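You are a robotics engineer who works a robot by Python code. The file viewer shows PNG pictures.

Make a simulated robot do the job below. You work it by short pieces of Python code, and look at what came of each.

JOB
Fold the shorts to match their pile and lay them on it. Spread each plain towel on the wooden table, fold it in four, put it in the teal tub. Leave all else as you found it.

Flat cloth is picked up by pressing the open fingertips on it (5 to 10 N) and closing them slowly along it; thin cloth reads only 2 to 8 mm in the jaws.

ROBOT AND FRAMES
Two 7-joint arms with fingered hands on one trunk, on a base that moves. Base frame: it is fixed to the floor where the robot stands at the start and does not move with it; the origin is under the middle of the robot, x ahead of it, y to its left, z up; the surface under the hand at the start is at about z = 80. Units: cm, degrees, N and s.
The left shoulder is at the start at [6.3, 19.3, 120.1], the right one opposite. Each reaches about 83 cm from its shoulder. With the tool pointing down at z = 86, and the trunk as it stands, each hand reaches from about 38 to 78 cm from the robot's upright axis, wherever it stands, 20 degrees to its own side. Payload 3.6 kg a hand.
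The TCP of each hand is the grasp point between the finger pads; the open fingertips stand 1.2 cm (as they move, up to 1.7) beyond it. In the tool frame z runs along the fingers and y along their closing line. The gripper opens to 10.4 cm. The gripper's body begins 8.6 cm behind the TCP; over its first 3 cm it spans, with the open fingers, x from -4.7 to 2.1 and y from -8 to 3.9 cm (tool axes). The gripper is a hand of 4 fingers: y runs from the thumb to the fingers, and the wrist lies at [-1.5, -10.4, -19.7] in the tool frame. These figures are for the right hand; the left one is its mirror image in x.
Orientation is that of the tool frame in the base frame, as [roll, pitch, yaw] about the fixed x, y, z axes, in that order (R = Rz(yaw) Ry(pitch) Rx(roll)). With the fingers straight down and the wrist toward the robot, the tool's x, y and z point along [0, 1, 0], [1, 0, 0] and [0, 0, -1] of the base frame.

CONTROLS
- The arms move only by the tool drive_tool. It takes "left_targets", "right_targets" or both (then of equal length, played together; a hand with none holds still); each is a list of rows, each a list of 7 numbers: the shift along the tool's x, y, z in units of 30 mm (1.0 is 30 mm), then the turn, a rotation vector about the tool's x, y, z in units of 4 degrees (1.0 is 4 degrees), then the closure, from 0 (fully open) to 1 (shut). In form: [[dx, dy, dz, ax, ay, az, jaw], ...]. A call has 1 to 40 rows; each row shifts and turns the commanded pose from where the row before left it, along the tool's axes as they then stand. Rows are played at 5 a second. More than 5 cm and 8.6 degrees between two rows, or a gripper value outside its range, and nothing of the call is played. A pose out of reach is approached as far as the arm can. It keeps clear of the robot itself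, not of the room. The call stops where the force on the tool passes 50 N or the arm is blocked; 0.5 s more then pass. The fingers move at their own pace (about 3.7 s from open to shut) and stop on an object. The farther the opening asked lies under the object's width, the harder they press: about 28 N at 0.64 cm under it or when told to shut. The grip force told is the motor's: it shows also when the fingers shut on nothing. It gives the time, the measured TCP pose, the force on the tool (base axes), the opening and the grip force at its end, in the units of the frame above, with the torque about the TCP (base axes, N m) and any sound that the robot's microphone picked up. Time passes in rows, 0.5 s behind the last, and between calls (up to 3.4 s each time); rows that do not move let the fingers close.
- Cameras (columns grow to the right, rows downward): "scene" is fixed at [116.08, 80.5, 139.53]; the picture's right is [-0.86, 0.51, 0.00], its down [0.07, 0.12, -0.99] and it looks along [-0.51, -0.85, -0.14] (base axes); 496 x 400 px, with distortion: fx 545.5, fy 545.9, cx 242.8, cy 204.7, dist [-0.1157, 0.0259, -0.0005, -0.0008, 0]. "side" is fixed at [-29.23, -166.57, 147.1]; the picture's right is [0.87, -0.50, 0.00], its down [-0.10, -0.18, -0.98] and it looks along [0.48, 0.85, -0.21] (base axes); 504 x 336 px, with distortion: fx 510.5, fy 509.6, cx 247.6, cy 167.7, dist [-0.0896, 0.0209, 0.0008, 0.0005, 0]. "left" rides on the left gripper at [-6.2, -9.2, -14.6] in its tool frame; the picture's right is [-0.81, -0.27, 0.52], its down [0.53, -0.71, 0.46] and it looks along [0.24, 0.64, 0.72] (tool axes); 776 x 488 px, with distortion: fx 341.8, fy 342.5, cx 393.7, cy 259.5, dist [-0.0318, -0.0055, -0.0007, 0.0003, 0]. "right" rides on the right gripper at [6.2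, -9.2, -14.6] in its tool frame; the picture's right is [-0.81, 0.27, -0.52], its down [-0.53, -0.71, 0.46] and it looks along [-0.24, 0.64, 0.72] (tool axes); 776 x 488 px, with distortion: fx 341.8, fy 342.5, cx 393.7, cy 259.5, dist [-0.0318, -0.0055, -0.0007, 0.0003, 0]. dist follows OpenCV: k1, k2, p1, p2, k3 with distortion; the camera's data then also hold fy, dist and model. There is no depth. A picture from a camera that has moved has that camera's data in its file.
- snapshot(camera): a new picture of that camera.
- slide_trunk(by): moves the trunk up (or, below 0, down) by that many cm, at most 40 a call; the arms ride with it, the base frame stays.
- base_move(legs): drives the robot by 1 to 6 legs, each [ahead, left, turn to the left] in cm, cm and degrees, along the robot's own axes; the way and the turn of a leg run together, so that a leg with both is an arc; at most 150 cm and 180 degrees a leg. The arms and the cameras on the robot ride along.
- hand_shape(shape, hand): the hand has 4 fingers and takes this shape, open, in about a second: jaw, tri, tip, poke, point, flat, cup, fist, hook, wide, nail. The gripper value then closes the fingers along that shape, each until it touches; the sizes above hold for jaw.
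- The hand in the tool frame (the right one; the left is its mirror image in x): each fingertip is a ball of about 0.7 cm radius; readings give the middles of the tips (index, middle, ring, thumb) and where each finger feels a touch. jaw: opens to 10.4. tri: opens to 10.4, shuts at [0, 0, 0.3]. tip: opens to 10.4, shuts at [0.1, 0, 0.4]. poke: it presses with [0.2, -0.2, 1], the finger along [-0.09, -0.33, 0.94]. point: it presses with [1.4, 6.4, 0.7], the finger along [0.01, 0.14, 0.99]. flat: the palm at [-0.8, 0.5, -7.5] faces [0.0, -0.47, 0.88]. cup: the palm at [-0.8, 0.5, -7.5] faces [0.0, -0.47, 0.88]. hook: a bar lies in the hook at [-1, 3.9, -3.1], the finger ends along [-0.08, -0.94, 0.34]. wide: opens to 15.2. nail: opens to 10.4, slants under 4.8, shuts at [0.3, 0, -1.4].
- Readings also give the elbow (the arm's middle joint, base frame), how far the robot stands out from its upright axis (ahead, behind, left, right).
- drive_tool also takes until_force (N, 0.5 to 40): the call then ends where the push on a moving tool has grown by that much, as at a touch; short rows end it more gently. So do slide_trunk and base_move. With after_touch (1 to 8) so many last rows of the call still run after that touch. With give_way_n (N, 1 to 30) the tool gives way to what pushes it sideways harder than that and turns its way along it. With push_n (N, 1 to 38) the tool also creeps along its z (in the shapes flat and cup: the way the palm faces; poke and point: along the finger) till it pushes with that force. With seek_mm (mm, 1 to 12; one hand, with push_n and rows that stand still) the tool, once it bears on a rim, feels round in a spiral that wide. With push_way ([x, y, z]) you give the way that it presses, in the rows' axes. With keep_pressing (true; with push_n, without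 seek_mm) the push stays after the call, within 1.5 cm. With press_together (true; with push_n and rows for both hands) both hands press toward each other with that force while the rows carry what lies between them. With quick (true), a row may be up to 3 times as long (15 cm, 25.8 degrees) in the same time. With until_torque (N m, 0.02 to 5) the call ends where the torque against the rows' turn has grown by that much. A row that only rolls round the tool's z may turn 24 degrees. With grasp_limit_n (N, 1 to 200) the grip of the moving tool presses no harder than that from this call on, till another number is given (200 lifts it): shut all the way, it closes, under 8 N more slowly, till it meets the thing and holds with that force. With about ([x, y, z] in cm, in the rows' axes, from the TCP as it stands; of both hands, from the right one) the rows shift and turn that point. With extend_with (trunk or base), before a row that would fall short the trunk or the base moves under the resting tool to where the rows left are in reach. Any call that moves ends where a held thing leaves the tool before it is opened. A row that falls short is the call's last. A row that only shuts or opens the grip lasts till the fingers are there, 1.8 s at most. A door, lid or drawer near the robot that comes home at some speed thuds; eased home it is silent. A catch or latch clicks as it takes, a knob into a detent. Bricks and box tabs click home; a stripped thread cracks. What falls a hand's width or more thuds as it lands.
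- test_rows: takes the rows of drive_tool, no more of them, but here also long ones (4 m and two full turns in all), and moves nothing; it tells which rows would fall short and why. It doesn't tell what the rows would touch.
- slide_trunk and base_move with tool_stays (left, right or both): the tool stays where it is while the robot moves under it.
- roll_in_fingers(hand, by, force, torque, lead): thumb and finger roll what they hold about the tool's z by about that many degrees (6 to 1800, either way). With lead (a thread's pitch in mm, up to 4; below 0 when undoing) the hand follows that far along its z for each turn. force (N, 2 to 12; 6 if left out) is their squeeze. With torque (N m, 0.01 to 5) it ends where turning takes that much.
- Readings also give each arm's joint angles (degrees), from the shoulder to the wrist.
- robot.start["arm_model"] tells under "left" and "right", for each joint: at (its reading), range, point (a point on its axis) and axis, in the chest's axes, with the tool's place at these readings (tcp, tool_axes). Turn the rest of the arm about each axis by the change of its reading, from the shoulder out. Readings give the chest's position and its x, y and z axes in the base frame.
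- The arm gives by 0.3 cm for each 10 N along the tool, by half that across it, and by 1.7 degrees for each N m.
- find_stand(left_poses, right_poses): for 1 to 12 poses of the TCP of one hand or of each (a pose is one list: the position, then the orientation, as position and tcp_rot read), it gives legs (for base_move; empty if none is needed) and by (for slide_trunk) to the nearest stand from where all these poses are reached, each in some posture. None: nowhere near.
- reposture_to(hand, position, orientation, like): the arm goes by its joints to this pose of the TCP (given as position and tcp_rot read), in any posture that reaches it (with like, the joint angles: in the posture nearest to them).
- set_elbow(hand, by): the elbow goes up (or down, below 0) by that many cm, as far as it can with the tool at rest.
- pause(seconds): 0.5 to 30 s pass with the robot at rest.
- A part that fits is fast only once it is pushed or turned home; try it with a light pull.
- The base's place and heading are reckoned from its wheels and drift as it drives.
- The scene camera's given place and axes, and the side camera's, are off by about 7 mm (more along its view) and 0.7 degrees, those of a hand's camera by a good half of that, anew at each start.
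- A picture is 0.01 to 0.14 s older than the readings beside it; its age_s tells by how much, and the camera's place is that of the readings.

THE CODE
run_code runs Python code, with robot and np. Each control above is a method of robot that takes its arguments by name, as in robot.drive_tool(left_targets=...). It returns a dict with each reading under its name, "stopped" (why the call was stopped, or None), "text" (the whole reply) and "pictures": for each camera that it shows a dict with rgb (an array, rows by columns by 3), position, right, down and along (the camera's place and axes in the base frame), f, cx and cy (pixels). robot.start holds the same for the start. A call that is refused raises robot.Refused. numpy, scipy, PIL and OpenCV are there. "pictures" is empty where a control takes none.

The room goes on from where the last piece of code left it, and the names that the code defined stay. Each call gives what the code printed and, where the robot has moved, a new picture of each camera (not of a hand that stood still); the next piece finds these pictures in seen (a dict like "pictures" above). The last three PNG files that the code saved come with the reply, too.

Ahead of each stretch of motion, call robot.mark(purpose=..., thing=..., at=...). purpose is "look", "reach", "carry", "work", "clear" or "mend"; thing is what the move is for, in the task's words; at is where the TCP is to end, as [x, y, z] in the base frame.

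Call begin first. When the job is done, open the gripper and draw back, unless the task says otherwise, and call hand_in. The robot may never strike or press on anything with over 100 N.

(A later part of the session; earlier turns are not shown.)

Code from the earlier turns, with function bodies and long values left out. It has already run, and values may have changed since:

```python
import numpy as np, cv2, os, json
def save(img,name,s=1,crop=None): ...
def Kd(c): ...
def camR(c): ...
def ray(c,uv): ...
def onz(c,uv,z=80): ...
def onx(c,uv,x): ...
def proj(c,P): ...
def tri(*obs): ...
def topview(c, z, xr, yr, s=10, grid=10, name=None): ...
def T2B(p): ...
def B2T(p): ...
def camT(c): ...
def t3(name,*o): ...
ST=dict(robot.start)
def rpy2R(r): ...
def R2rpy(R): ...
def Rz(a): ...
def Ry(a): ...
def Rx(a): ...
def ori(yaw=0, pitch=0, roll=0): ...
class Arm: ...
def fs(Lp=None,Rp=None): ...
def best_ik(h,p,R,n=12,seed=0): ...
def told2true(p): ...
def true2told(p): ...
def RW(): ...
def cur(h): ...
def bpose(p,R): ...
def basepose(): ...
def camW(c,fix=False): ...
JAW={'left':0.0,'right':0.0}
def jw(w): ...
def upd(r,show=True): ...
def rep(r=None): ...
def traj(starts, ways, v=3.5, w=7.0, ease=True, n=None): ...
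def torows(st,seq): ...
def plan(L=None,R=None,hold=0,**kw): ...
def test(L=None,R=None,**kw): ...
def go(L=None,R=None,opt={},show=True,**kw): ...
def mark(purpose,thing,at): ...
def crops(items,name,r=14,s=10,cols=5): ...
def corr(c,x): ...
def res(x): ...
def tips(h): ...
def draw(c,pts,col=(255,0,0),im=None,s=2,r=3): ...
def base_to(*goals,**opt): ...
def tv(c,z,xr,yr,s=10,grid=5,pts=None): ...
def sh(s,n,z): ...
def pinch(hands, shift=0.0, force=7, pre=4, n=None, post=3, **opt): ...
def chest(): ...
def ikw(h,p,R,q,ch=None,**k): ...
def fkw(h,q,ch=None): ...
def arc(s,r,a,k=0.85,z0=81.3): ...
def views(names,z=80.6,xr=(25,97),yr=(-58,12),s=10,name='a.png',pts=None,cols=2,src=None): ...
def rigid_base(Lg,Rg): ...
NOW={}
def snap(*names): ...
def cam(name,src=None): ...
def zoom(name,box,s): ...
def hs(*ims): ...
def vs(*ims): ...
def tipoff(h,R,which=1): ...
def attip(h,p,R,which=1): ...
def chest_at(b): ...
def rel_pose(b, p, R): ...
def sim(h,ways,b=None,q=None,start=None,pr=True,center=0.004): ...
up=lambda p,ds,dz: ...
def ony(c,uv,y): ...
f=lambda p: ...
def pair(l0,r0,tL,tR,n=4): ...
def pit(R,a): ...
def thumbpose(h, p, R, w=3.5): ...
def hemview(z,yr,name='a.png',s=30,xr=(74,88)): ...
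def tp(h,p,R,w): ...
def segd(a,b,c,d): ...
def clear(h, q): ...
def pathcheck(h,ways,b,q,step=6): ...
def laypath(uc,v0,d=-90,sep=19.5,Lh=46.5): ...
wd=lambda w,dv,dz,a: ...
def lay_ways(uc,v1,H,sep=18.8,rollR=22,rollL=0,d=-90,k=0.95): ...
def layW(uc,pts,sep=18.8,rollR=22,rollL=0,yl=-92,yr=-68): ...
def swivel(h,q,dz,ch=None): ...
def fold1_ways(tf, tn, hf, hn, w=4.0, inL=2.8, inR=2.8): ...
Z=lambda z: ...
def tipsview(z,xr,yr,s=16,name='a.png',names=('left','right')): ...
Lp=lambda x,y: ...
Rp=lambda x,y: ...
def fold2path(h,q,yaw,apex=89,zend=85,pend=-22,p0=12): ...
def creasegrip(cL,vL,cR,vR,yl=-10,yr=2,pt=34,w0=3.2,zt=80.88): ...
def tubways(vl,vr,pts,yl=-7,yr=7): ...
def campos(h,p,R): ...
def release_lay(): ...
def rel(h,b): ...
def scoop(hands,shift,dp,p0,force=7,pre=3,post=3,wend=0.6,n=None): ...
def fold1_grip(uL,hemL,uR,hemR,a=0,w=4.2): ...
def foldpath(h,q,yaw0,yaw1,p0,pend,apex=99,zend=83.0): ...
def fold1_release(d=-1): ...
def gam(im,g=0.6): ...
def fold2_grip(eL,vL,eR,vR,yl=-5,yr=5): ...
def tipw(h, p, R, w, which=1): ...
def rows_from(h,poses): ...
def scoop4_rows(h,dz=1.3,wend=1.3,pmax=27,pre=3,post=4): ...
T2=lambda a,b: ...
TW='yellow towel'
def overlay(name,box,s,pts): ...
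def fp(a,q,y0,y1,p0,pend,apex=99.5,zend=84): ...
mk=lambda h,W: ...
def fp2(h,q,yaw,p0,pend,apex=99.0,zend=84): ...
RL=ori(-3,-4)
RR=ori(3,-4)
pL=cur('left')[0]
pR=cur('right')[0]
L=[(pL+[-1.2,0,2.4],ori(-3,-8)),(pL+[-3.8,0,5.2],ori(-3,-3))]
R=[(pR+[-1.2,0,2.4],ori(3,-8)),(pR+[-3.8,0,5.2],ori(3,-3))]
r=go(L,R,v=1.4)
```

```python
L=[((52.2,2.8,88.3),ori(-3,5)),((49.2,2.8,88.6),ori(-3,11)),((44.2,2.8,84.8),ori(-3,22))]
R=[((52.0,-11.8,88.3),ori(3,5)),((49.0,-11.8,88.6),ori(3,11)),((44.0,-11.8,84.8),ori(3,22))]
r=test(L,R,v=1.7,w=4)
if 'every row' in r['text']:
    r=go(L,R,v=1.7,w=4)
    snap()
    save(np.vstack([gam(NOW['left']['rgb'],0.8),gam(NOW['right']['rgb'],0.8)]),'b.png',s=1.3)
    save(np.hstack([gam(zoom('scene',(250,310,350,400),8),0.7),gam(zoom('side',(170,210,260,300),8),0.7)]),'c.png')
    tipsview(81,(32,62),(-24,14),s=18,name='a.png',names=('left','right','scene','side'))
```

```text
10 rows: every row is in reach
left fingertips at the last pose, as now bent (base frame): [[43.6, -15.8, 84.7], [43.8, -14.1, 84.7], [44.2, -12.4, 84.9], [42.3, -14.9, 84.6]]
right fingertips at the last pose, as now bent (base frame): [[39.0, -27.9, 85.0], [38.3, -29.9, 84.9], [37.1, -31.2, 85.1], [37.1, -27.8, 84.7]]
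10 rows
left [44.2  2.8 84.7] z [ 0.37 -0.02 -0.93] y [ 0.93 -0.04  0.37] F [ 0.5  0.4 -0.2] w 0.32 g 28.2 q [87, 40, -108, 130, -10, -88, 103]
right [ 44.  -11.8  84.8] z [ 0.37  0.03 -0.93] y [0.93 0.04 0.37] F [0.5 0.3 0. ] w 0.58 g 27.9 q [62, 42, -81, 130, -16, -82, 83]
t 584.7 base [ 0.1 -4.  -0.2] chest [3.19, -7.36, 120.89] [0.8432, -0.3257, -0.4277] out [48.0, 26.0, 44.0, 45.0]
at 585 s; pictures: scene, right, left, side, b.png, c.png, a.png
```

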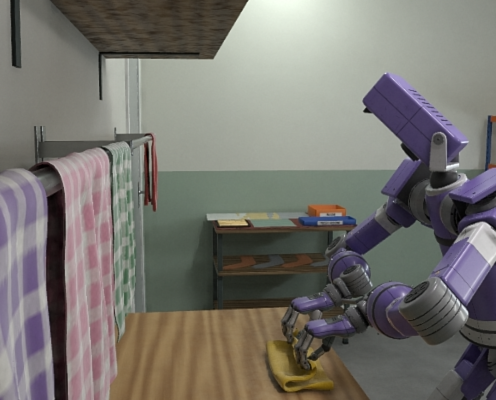

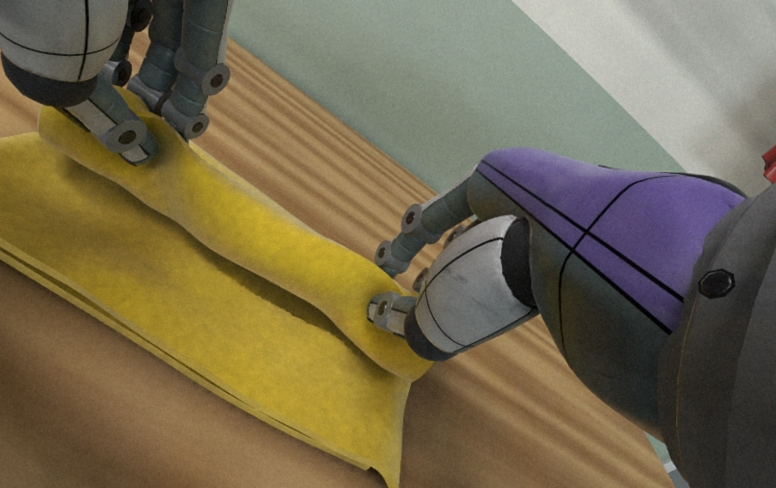

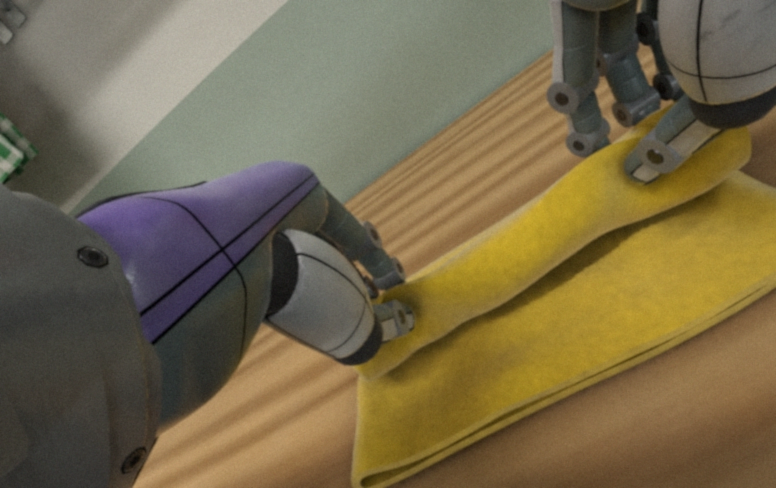

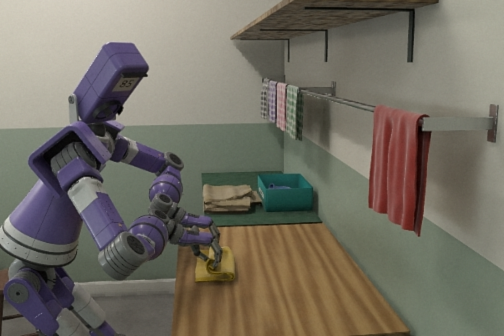

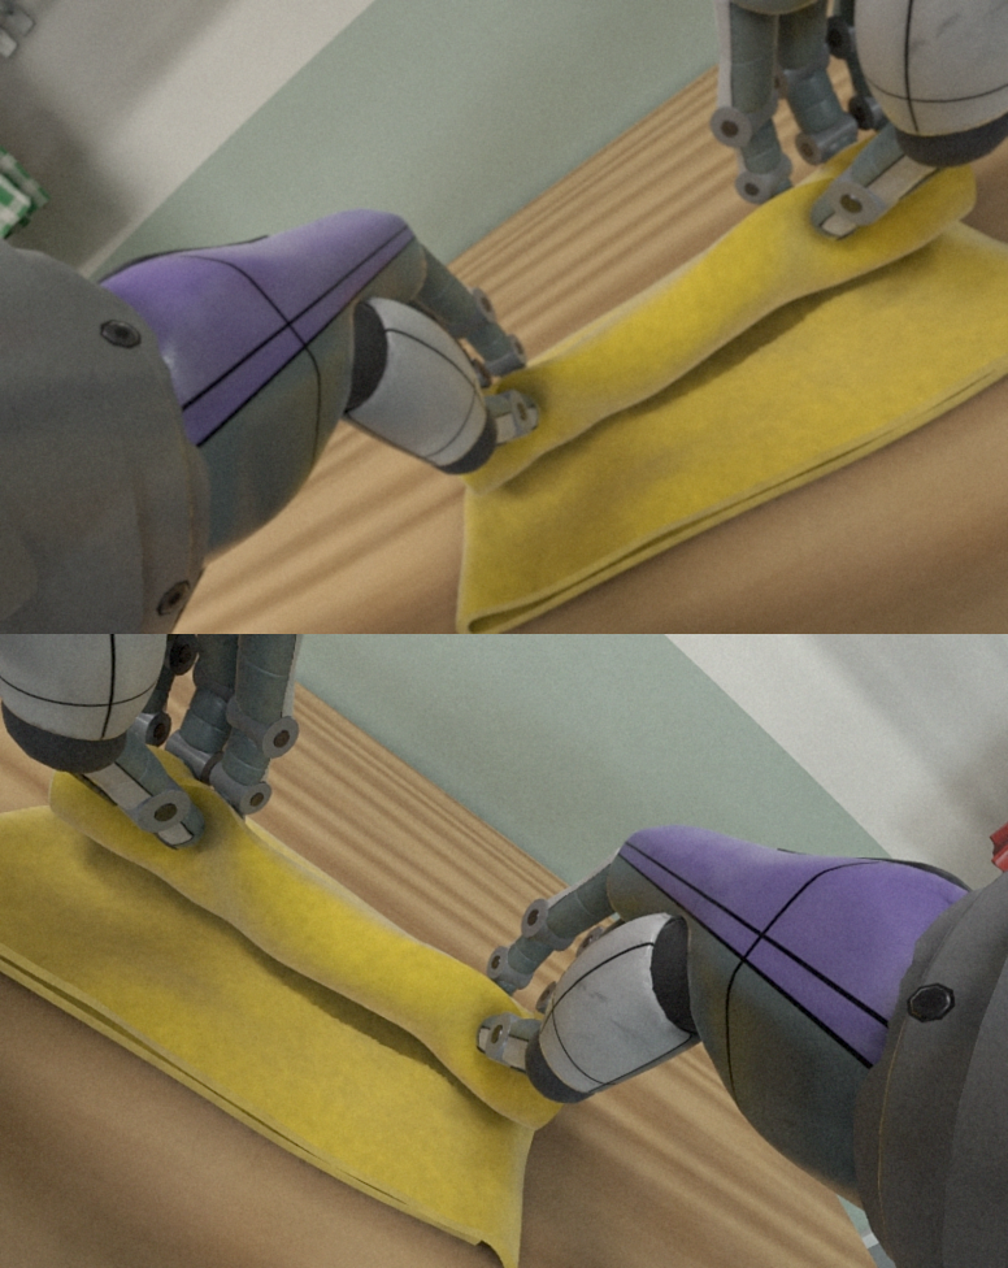

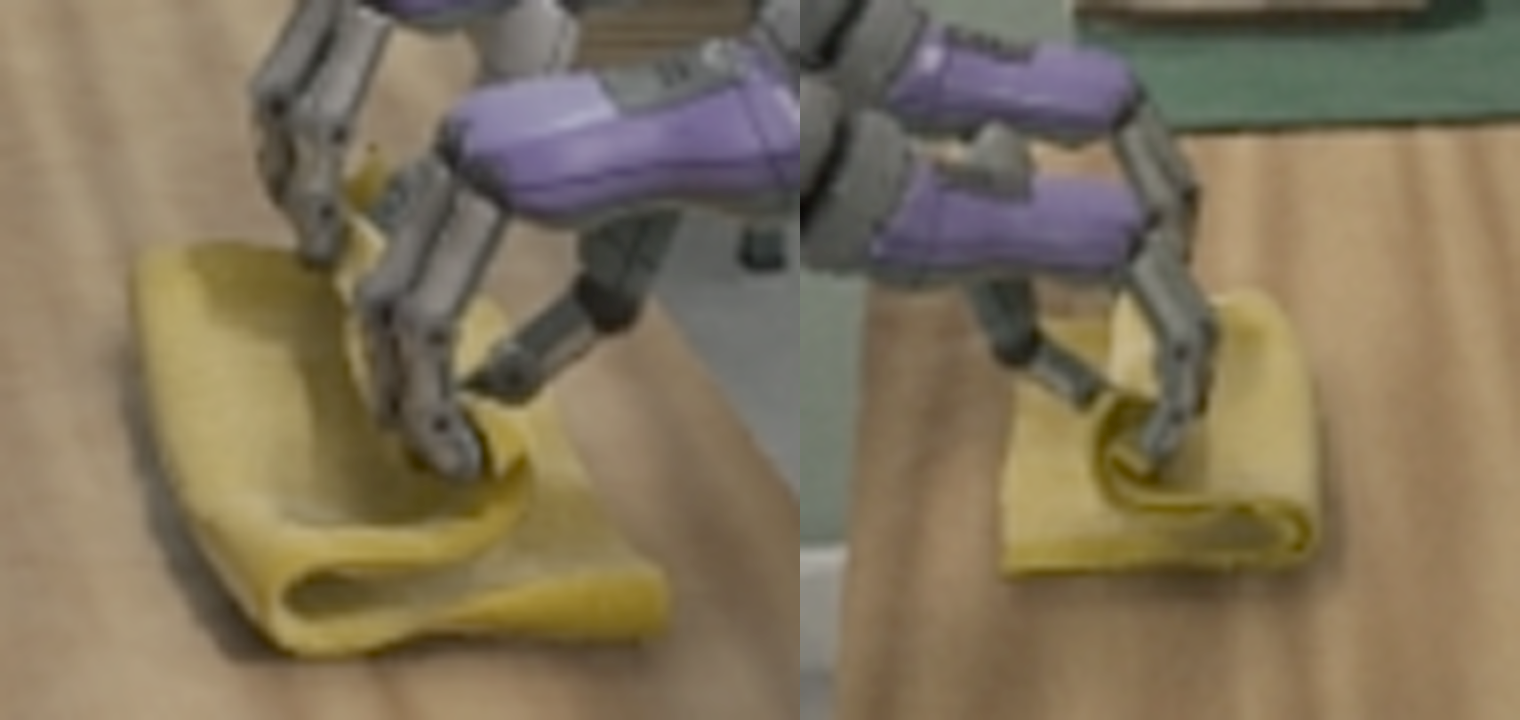

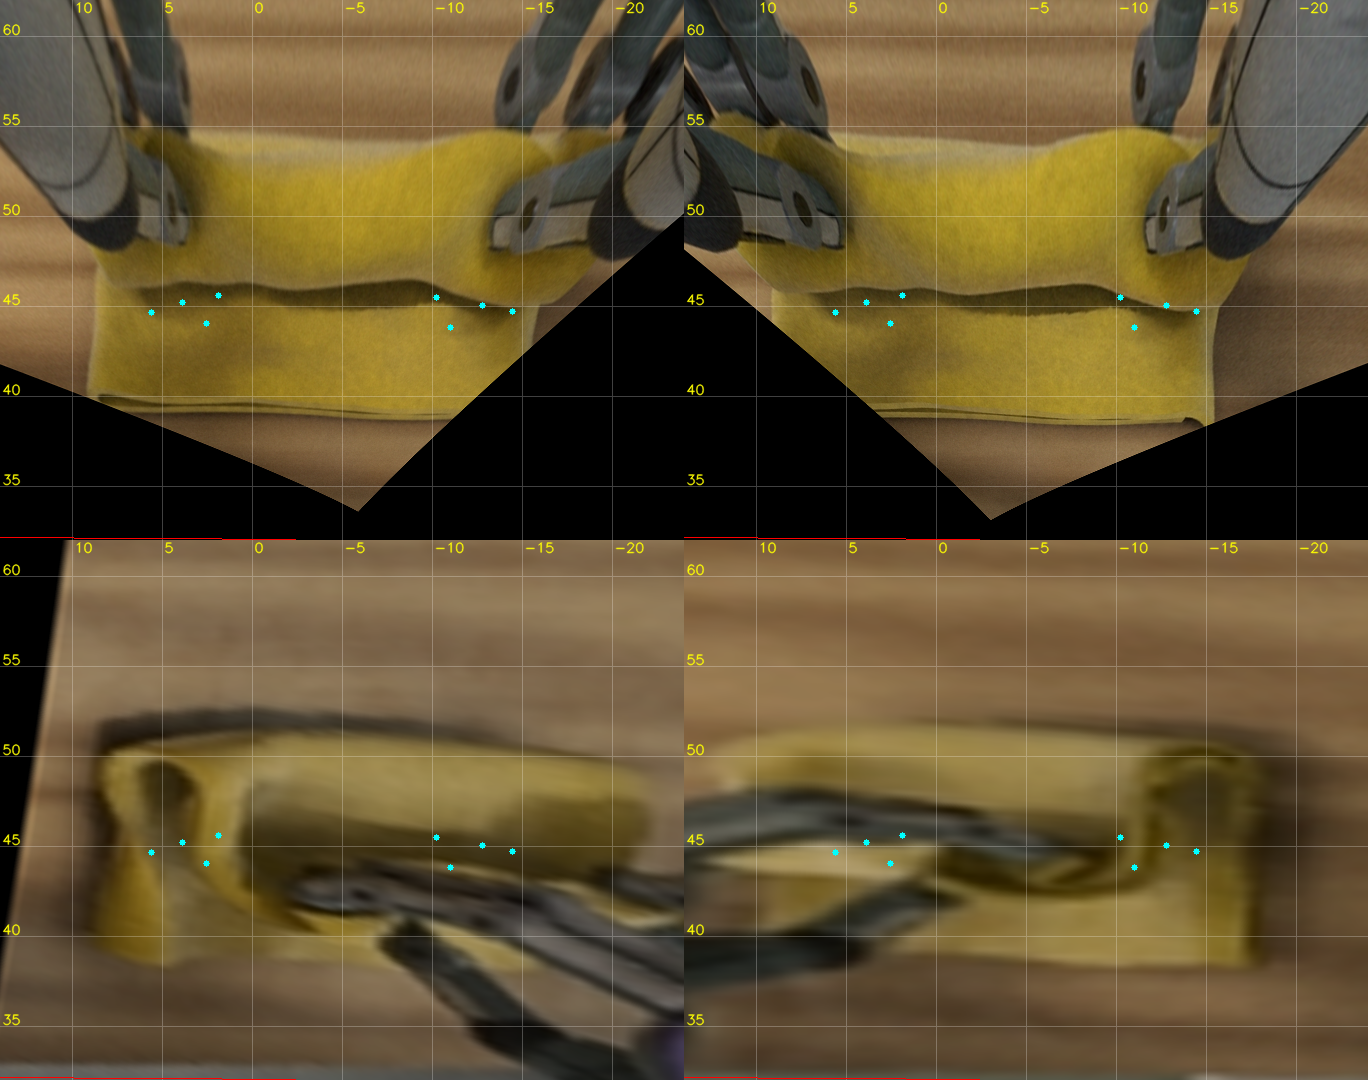

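```python
W={}
for h,y in (('left',-3),('right',3)):
    p,Rr=cur(h)
    W[h]=[(p+[-1.0,0,0.2],ori(y,16),jw(2.4)),(p+[-2.2,0,0.7],ori(y,8),jw(4.8)),(p+[-3.0,0,1.0],ori(y,2),jw(6.2))]
r=test(W['left'],W['right'],n=11,ease=False,hold=1)
if 'every row' in r['text']:
    mark('clear',TW,W['left'][-1][0])
    r=go(W['left'],W['right'],n=11,ease=False,hold=1)
    snap(); print(tips('left').round(1)); print(tips('right').round(1))
    save(np.vstack([gam(NOW['left']['rgb'],0.8),gam(NOW['right']['rgb'],0.8)]),'b.png',s=1.3)
    save(np.hstack([gam(zoom('scene',(250,310,350,400),8),0.7),gam(zoom('side',(170,210,260,300),8),0.7)]),'c.png')
    tipsview(82,(32,62),(-24,14),s=18,name='a.png',names=('left','right'))
```

```text
12 rows: every row is in reach
left fingertips at the last pose, as now bent (base frame): [[40.8, -15.0, 85.2], [41.1, -13.0, 85.3], [41.3, -11.3, 85.7], [39.6, -13.9, 85.7]]
right fingertips at the last pose, as now bent (base frame): [[36.3, -26.4, 85.3], [35.0, -28.6, 85.5], [34.2, -30.0, 85.8], [34.5, -26.4, 85.8]]
12 rows
left [41.2  2.8 85.7] z [ 0.04  0.   -1.  ] y [ 1.   -0.05  0.04] F [ 0.7  0.2 -0.1] w 6.14 g 0.0 q [93, 41, -101, 132, 21, -86, 96]
right [ 41.  -11.7  85.8] z [ 0.04 -0.01 -1.  ] y [1.   0.05 0.04] F [-0.1 -0.1 -0.1] w 5.98 g 0.1 q [67, 40, -73, 133, 14, -92, 75]
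t 587.4 base [ 0.1 -4.  -0.2] chest [3.19, -7.35, 120.9] [0.8433, -0.3258, -0.4275] out [48.0, 26.0, 44.0, 44.0]
[[44.9  2.  85.5]
 [45.   3.7 85.4]
 [45.1  5.4 85.9]
 [37.3  3.1 85.2]]
[[ 44.8 -11.1  85.5]
 [ 44.9 -12.6  85.5]
 [ 45.  -14.3  86. ]
 [ 37.2 -12.   85.4]]
at 587 s; pictures: scene, right, left, side, b.png, c.png, a.png
```

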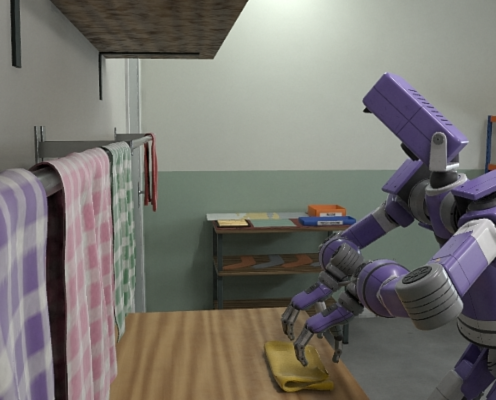

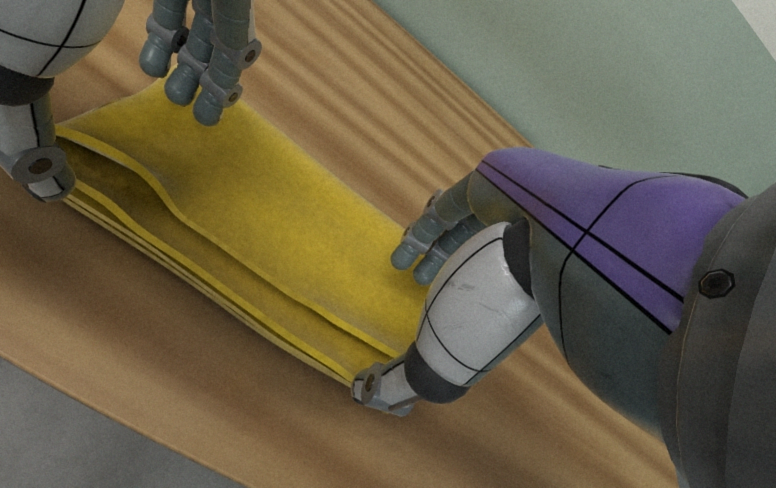

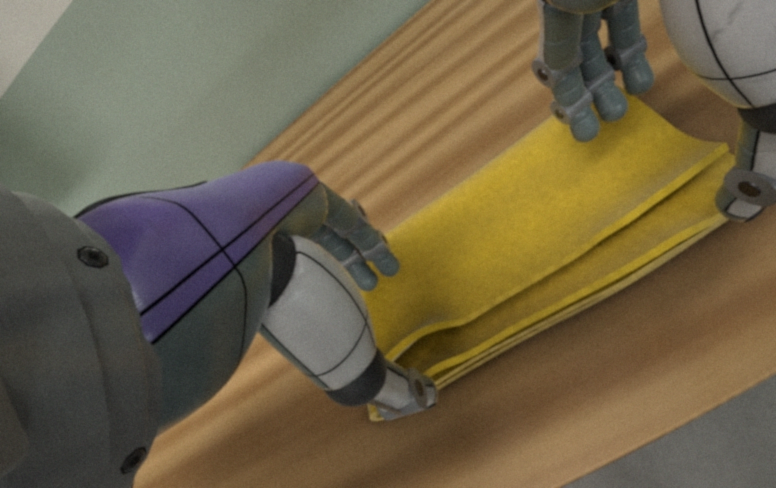

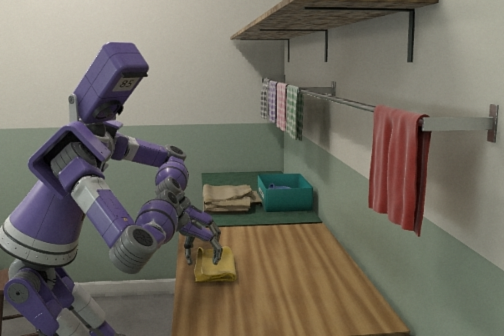

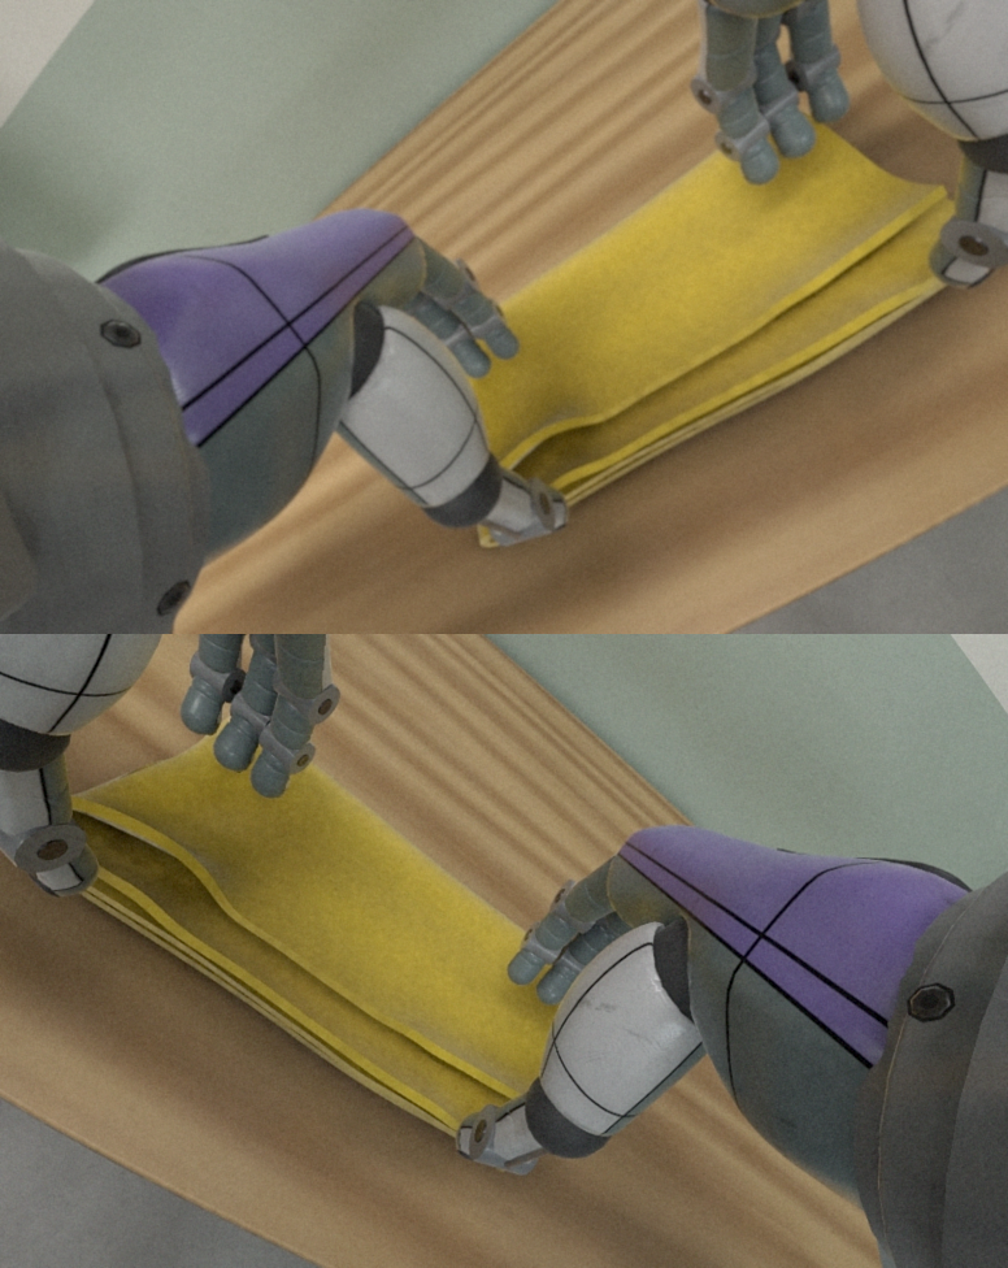

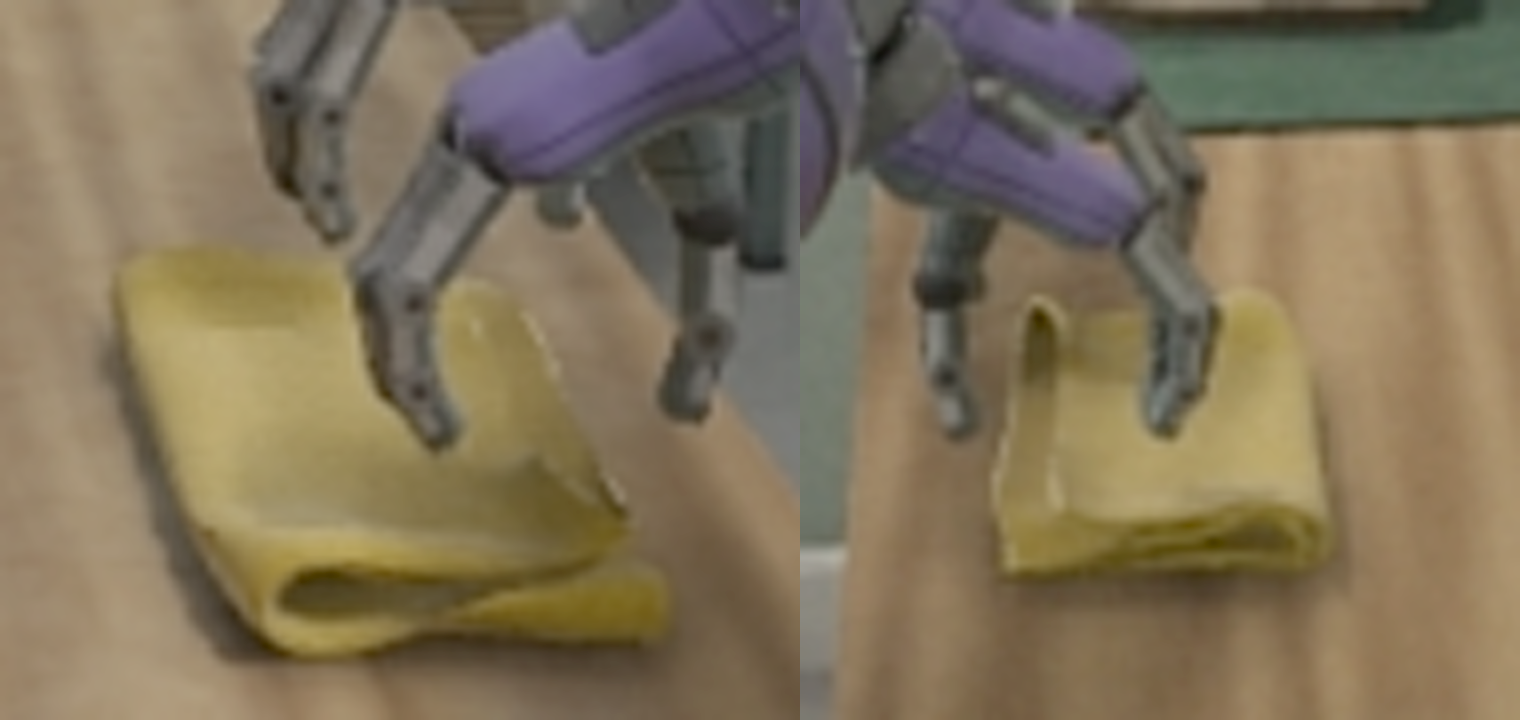

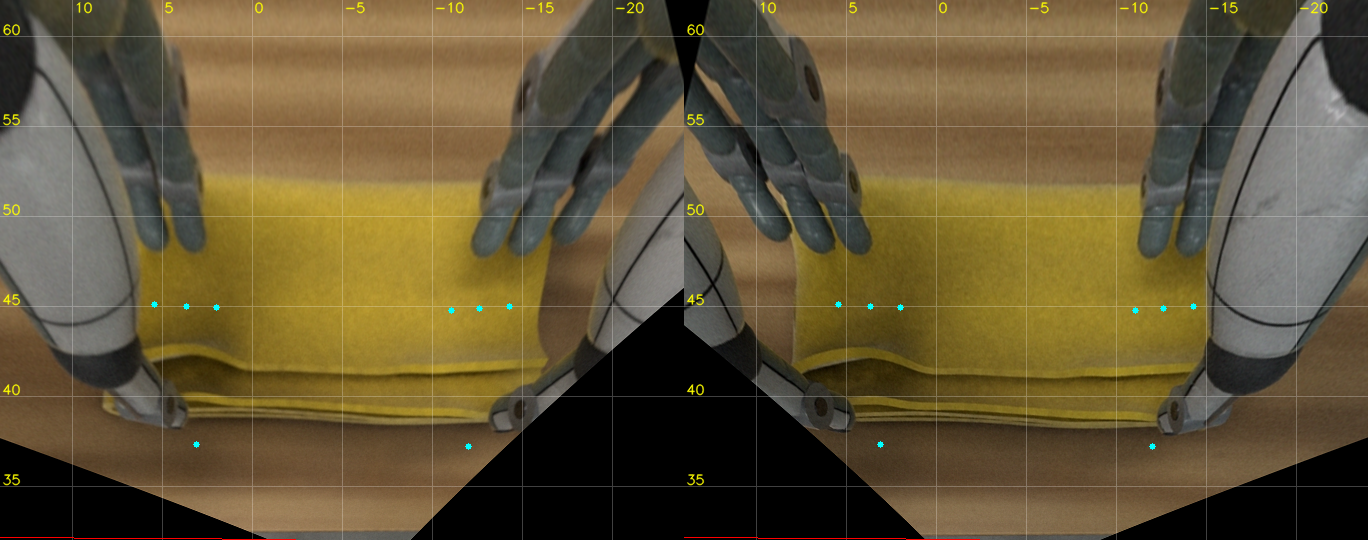

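```python
def grip4(fl,fr,yl=-2,yr=2,w=6.2):
    L=[tipw('left',(fl[0],fl[1],83.7),ori(yl,5),w),tipw('left',(fl[0],fl[1],82.1),ori(yl,7),w)]
    R=[tipw('right',(fr[0],fr[1],83.7),ori(yr,5),w),tipw('right',(fr[0],fr[1],82.1),ori(yr,7),w)]
    r=test(L,R,n=5,ease=False)
    if 'every row' not in r['text']: return r
    mark('reach',TW,L[-1][0]+[2.4,0,-0.5])
    r=go(L,R,n=5,ease=False,show=False)
    r=robot.drive_tool(left_targets=[[0,0,0,0,0,0,JAW['left']]]*4,right_targets=[[0,0,0,0,0,0,JAW['right']]]*4,push_n=6,keep_pressing=True); upd(r)
    print(tips('left').round(2)); print(tips('right').round(2)); return r
r=grip4((44.9,3.6),(44.7,-12.5))
snap()
save(np.vstack([gam(NOW['left']['rgb'],0.8),gam(NOW['right']['rgb'],0.8)]),'b.png',s=1.3)
tipsview(80.6,(32,62),(-24,14),s=18,name='a.png',names=('left','right'))
```

```text
5 rows: every row is in reach
left fingertips at the last pose, as now bent (base frame): [[42.9, -15.8, 82.1], [43.5, -14.3, 82.1], [44.2, -12.7, 82.5], [36.1, -12.3, 81.3]]
right fingertips at the last pose, as now bent (base frame): [[38.1, -27.6, 82.1], [37.6, -29.2, 82.1], [37.0, -30.8, 82.5], [30.8, -25.8, 81.3]]
left [41.   2.6 81.9] z [ 0.12 -0.01 -0.99] y [ 0.99 -0.04  0.12] F [0.1 1.1 4. ] w 6.32 g 0.0 q [87, 40, -106, 129, 7, -85, 100]
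right [ 40.8 -11.5  81.9] z [ 0.12  0.01 -0.99] y [0.99 0.04 0.12] F [-0.9 -0.5  3.9] w 6.12 g 0.0 q [62, 41, -78, 129, 1, -86, 79]
t 590.2 base [ 0.1 -4.  -0.2] chest [3.14, -7.34, 120.87] [0.8433, -0.3257, -0.4275] out [47.0, 26.0, 44.0, 44.0]
[[44.78  1.88 81.9 ]
 [44.85  3.53 81.89]
 [44.91  5.28 82.36]
 [37.22  2.84 81.07]]
[[ 44.57 -10.89  81.95]
 [ 44.69 -12.43  81.89]
 [ 44.73 -14.11  82.38]
 [ 36.94 -11.7   81.16]]
at 590 s; pictures: scene, right, left, side, b.png, a.png
```

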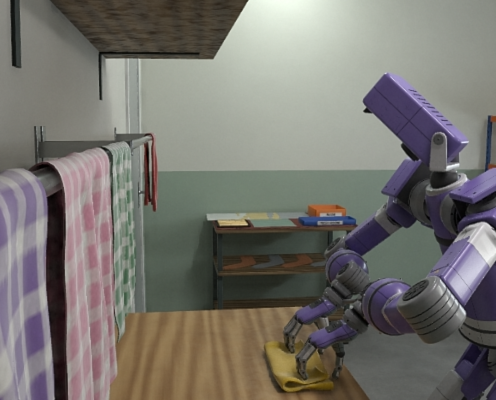

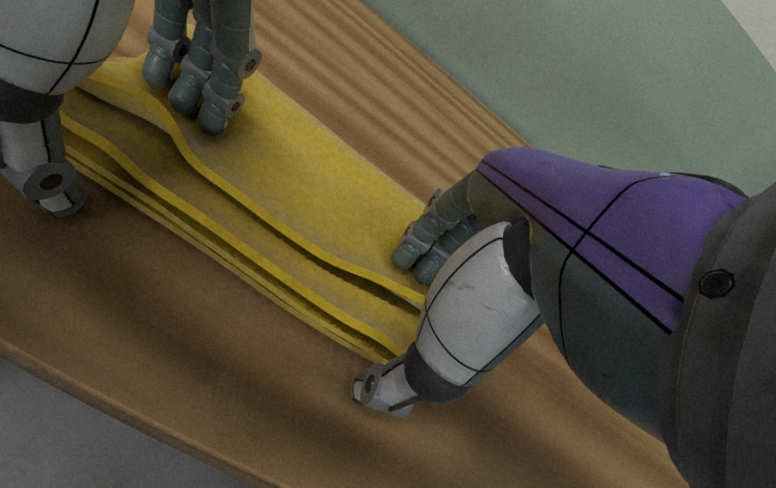

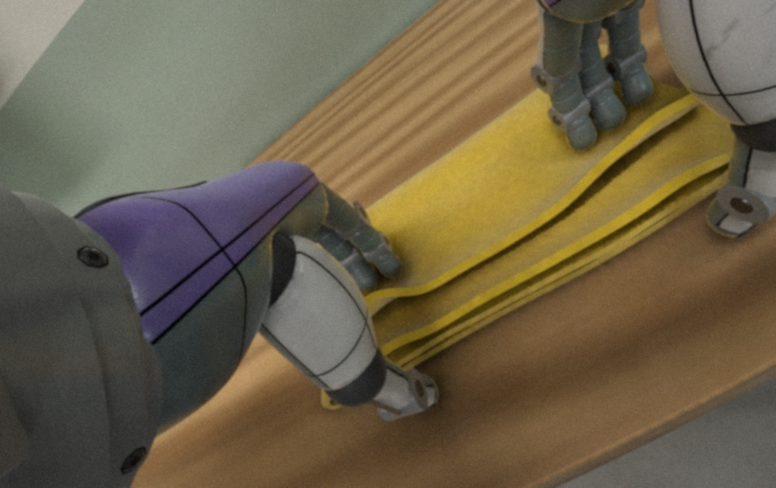

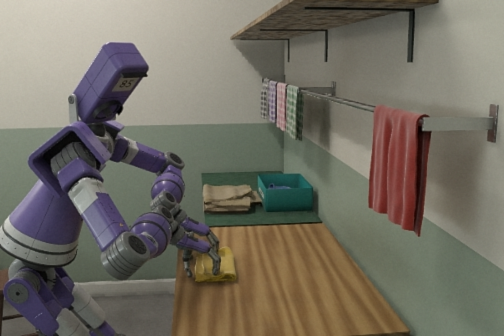

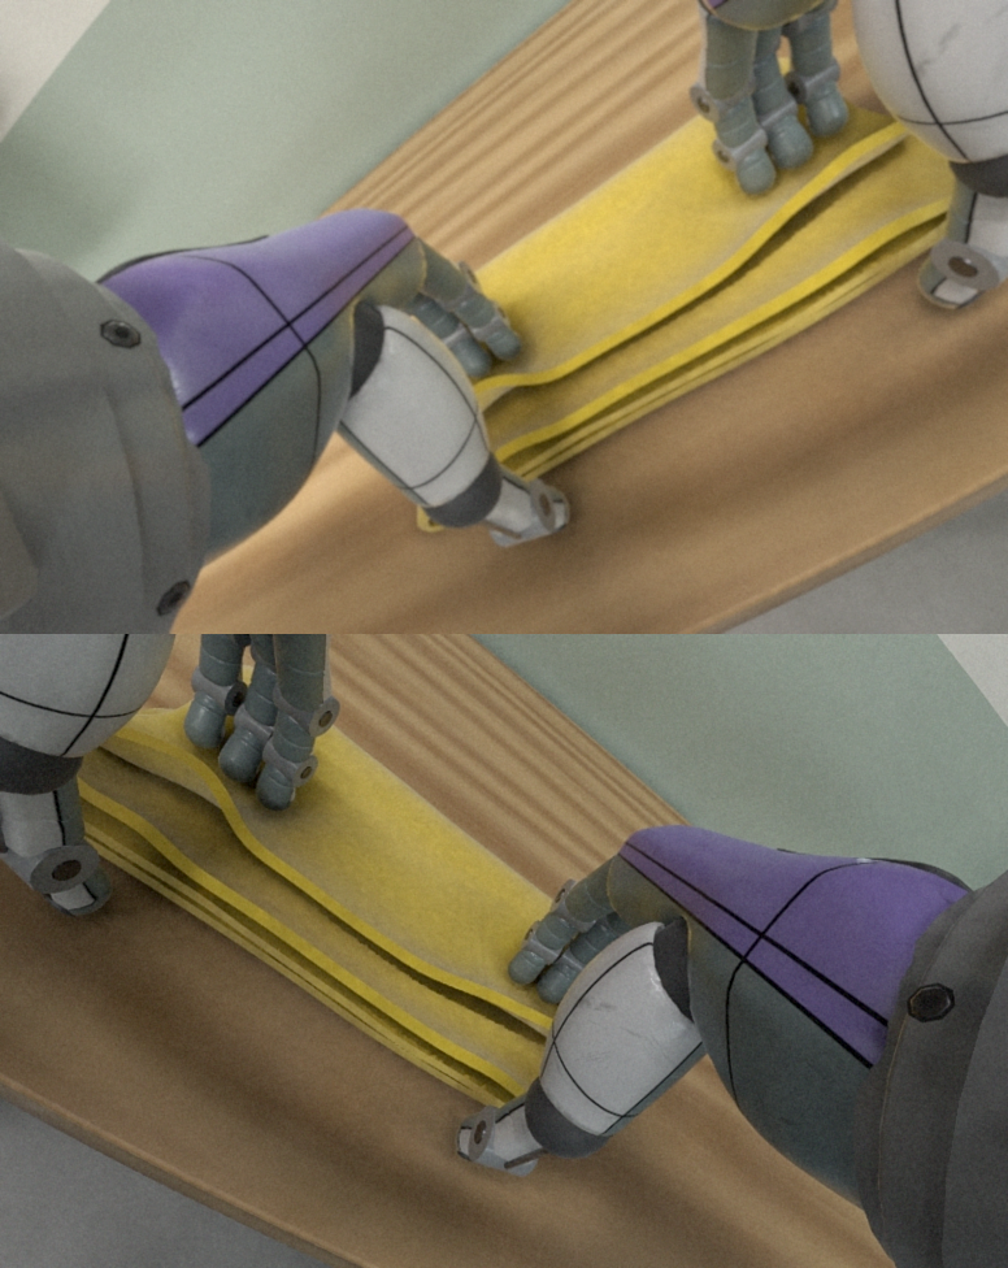

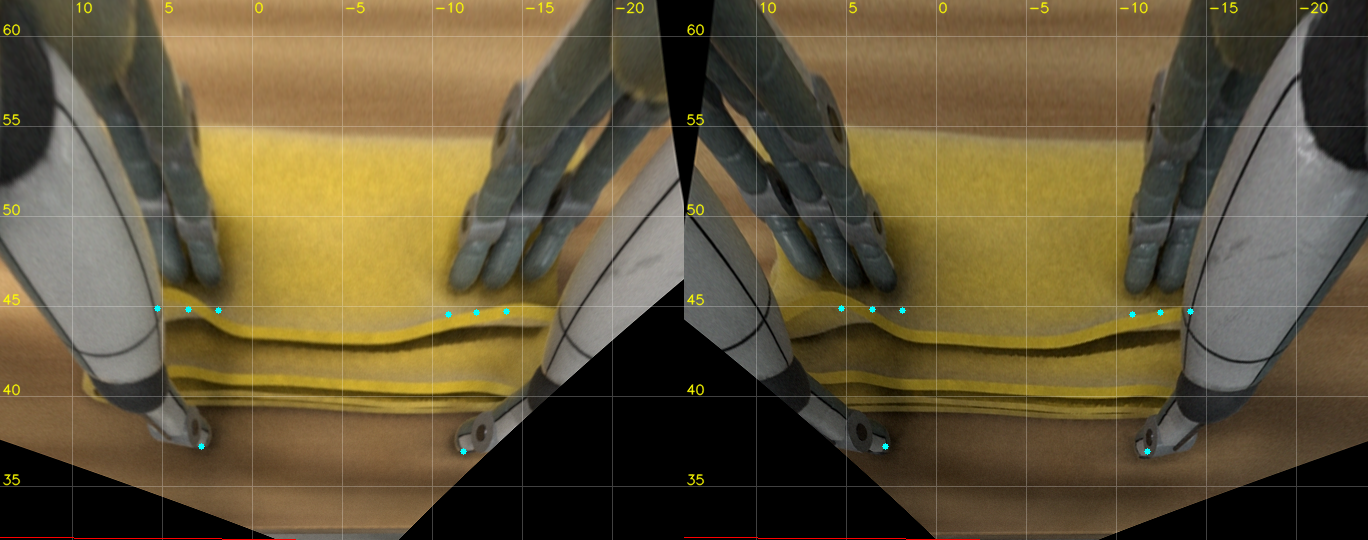

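```python
rl,pl=scoop4_rows('left'); rr,pr=scoop4_rows('right')
n=min(len(rl),len(rr)); assert len(rl)==len(rr)
t=robot.test_rows(left_targets=rl,right_targets=rr)['text']; print(t[:60])
if 'every row' in t:
    r=robot.drive_tool(left_targets=rl,right_targets=rr,push_n=7); JAW['left']=JAW['right']=1.0; upd(r)
    snap(); print(tips('left').round(2)); print(tips('right').round(2))
    save(np.vstack([gam(NOW['left']['rgb'],0.7),gam(NOW['right']['rgb'],0.7)]),'a.png',s=1.5)
    if not r['stopped'] and min(ST['left_width'],ST['right_width'])>0.6:
        W={}
        for h in ('left','right'):
            p,Rr=cur(h); W[h]=[(p+[0.6,0,2.5],Rr),(p+[2.8,0,6.5],Rr)]
        mark('carry',TW,(77,80,89))
        r=go(W['left'],W['right'],v=1.4)
        snap()
        save(np.vstack([gam(NOW['left']['rgb'],0.7),gam(NOW['right']['rgb'],0.7)]),'b.png',s=1.5)
        save(np.hstack([gam(zoom('scene',(250,300,350,390),8),0.7),gam(zoom('side',(170,200,260,290),8),0.7)]),'c.png')
```

```text
every row is in reach
left fingertips at the last pose, as n
left [43.4  2.5 81.7] z [ 0.45 -0.02 -0.89] y [ 0.89 -0.04  0.45] F [-1.4  0.2  8.7] w 1.17 g 28.3 q [80, 38, -111, 124, -22, -89, 106]
right [ 43.2 -11.4  81.6] z [ 0.46  0.02 -0.89] y [0.89 0.04 0.46] F [-0.5  0.8  5.8] w 1.22 g 27.9 q [55, 41, -83, 124, -30, -80, 88]
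t 595.0 base [ 0.1 -4.  -0.2] chest [3.09, -7.31, 120.87] [0.8435, -0.3258, -0.4271] out [47.0, 26.0, 43.0, 44.0]
[[44.87  1.9  82.03]
 [44.85  3.58 81.98]
 [44.47  5.3  82.08]
 [43.11  2.34 81.48]]
[[ 44.65 -10.91  81.85]
 [ 44.65 -12.34  82.01]
 [ 44.49 -14.11  82.08]
 [ 42.55 -11.36  81.29]]
7 rows
left [46.3  2.5 87.9] z [ 0.45 -0.02 -0.89] y [ 0.89 -0.04  0.45] F [ 0.5  0.4 -0.4] w 0.65 g 28.5 q [88, 40, -105, 130, -11, -89, 100]
right [ 46.2 -11.5  87.8] z [ 0.45  0.02 -0.89] y [0.89 0.04 0.45] F [0.3 0.  0.3] w 1.07 g 27.9 q [61, 41, -77, 130, -19, -83, 80]
t 597.3 base [ 0.1 -4.  -0.2] chest [3.2, -7.37, 120.84] [0.8429, -0.3256, -0.4284] out [50.0, 26.0, 44.0, 44.0]
at 598 s; pictures: scene, right, left, side, a.png, b.png, c.png
```

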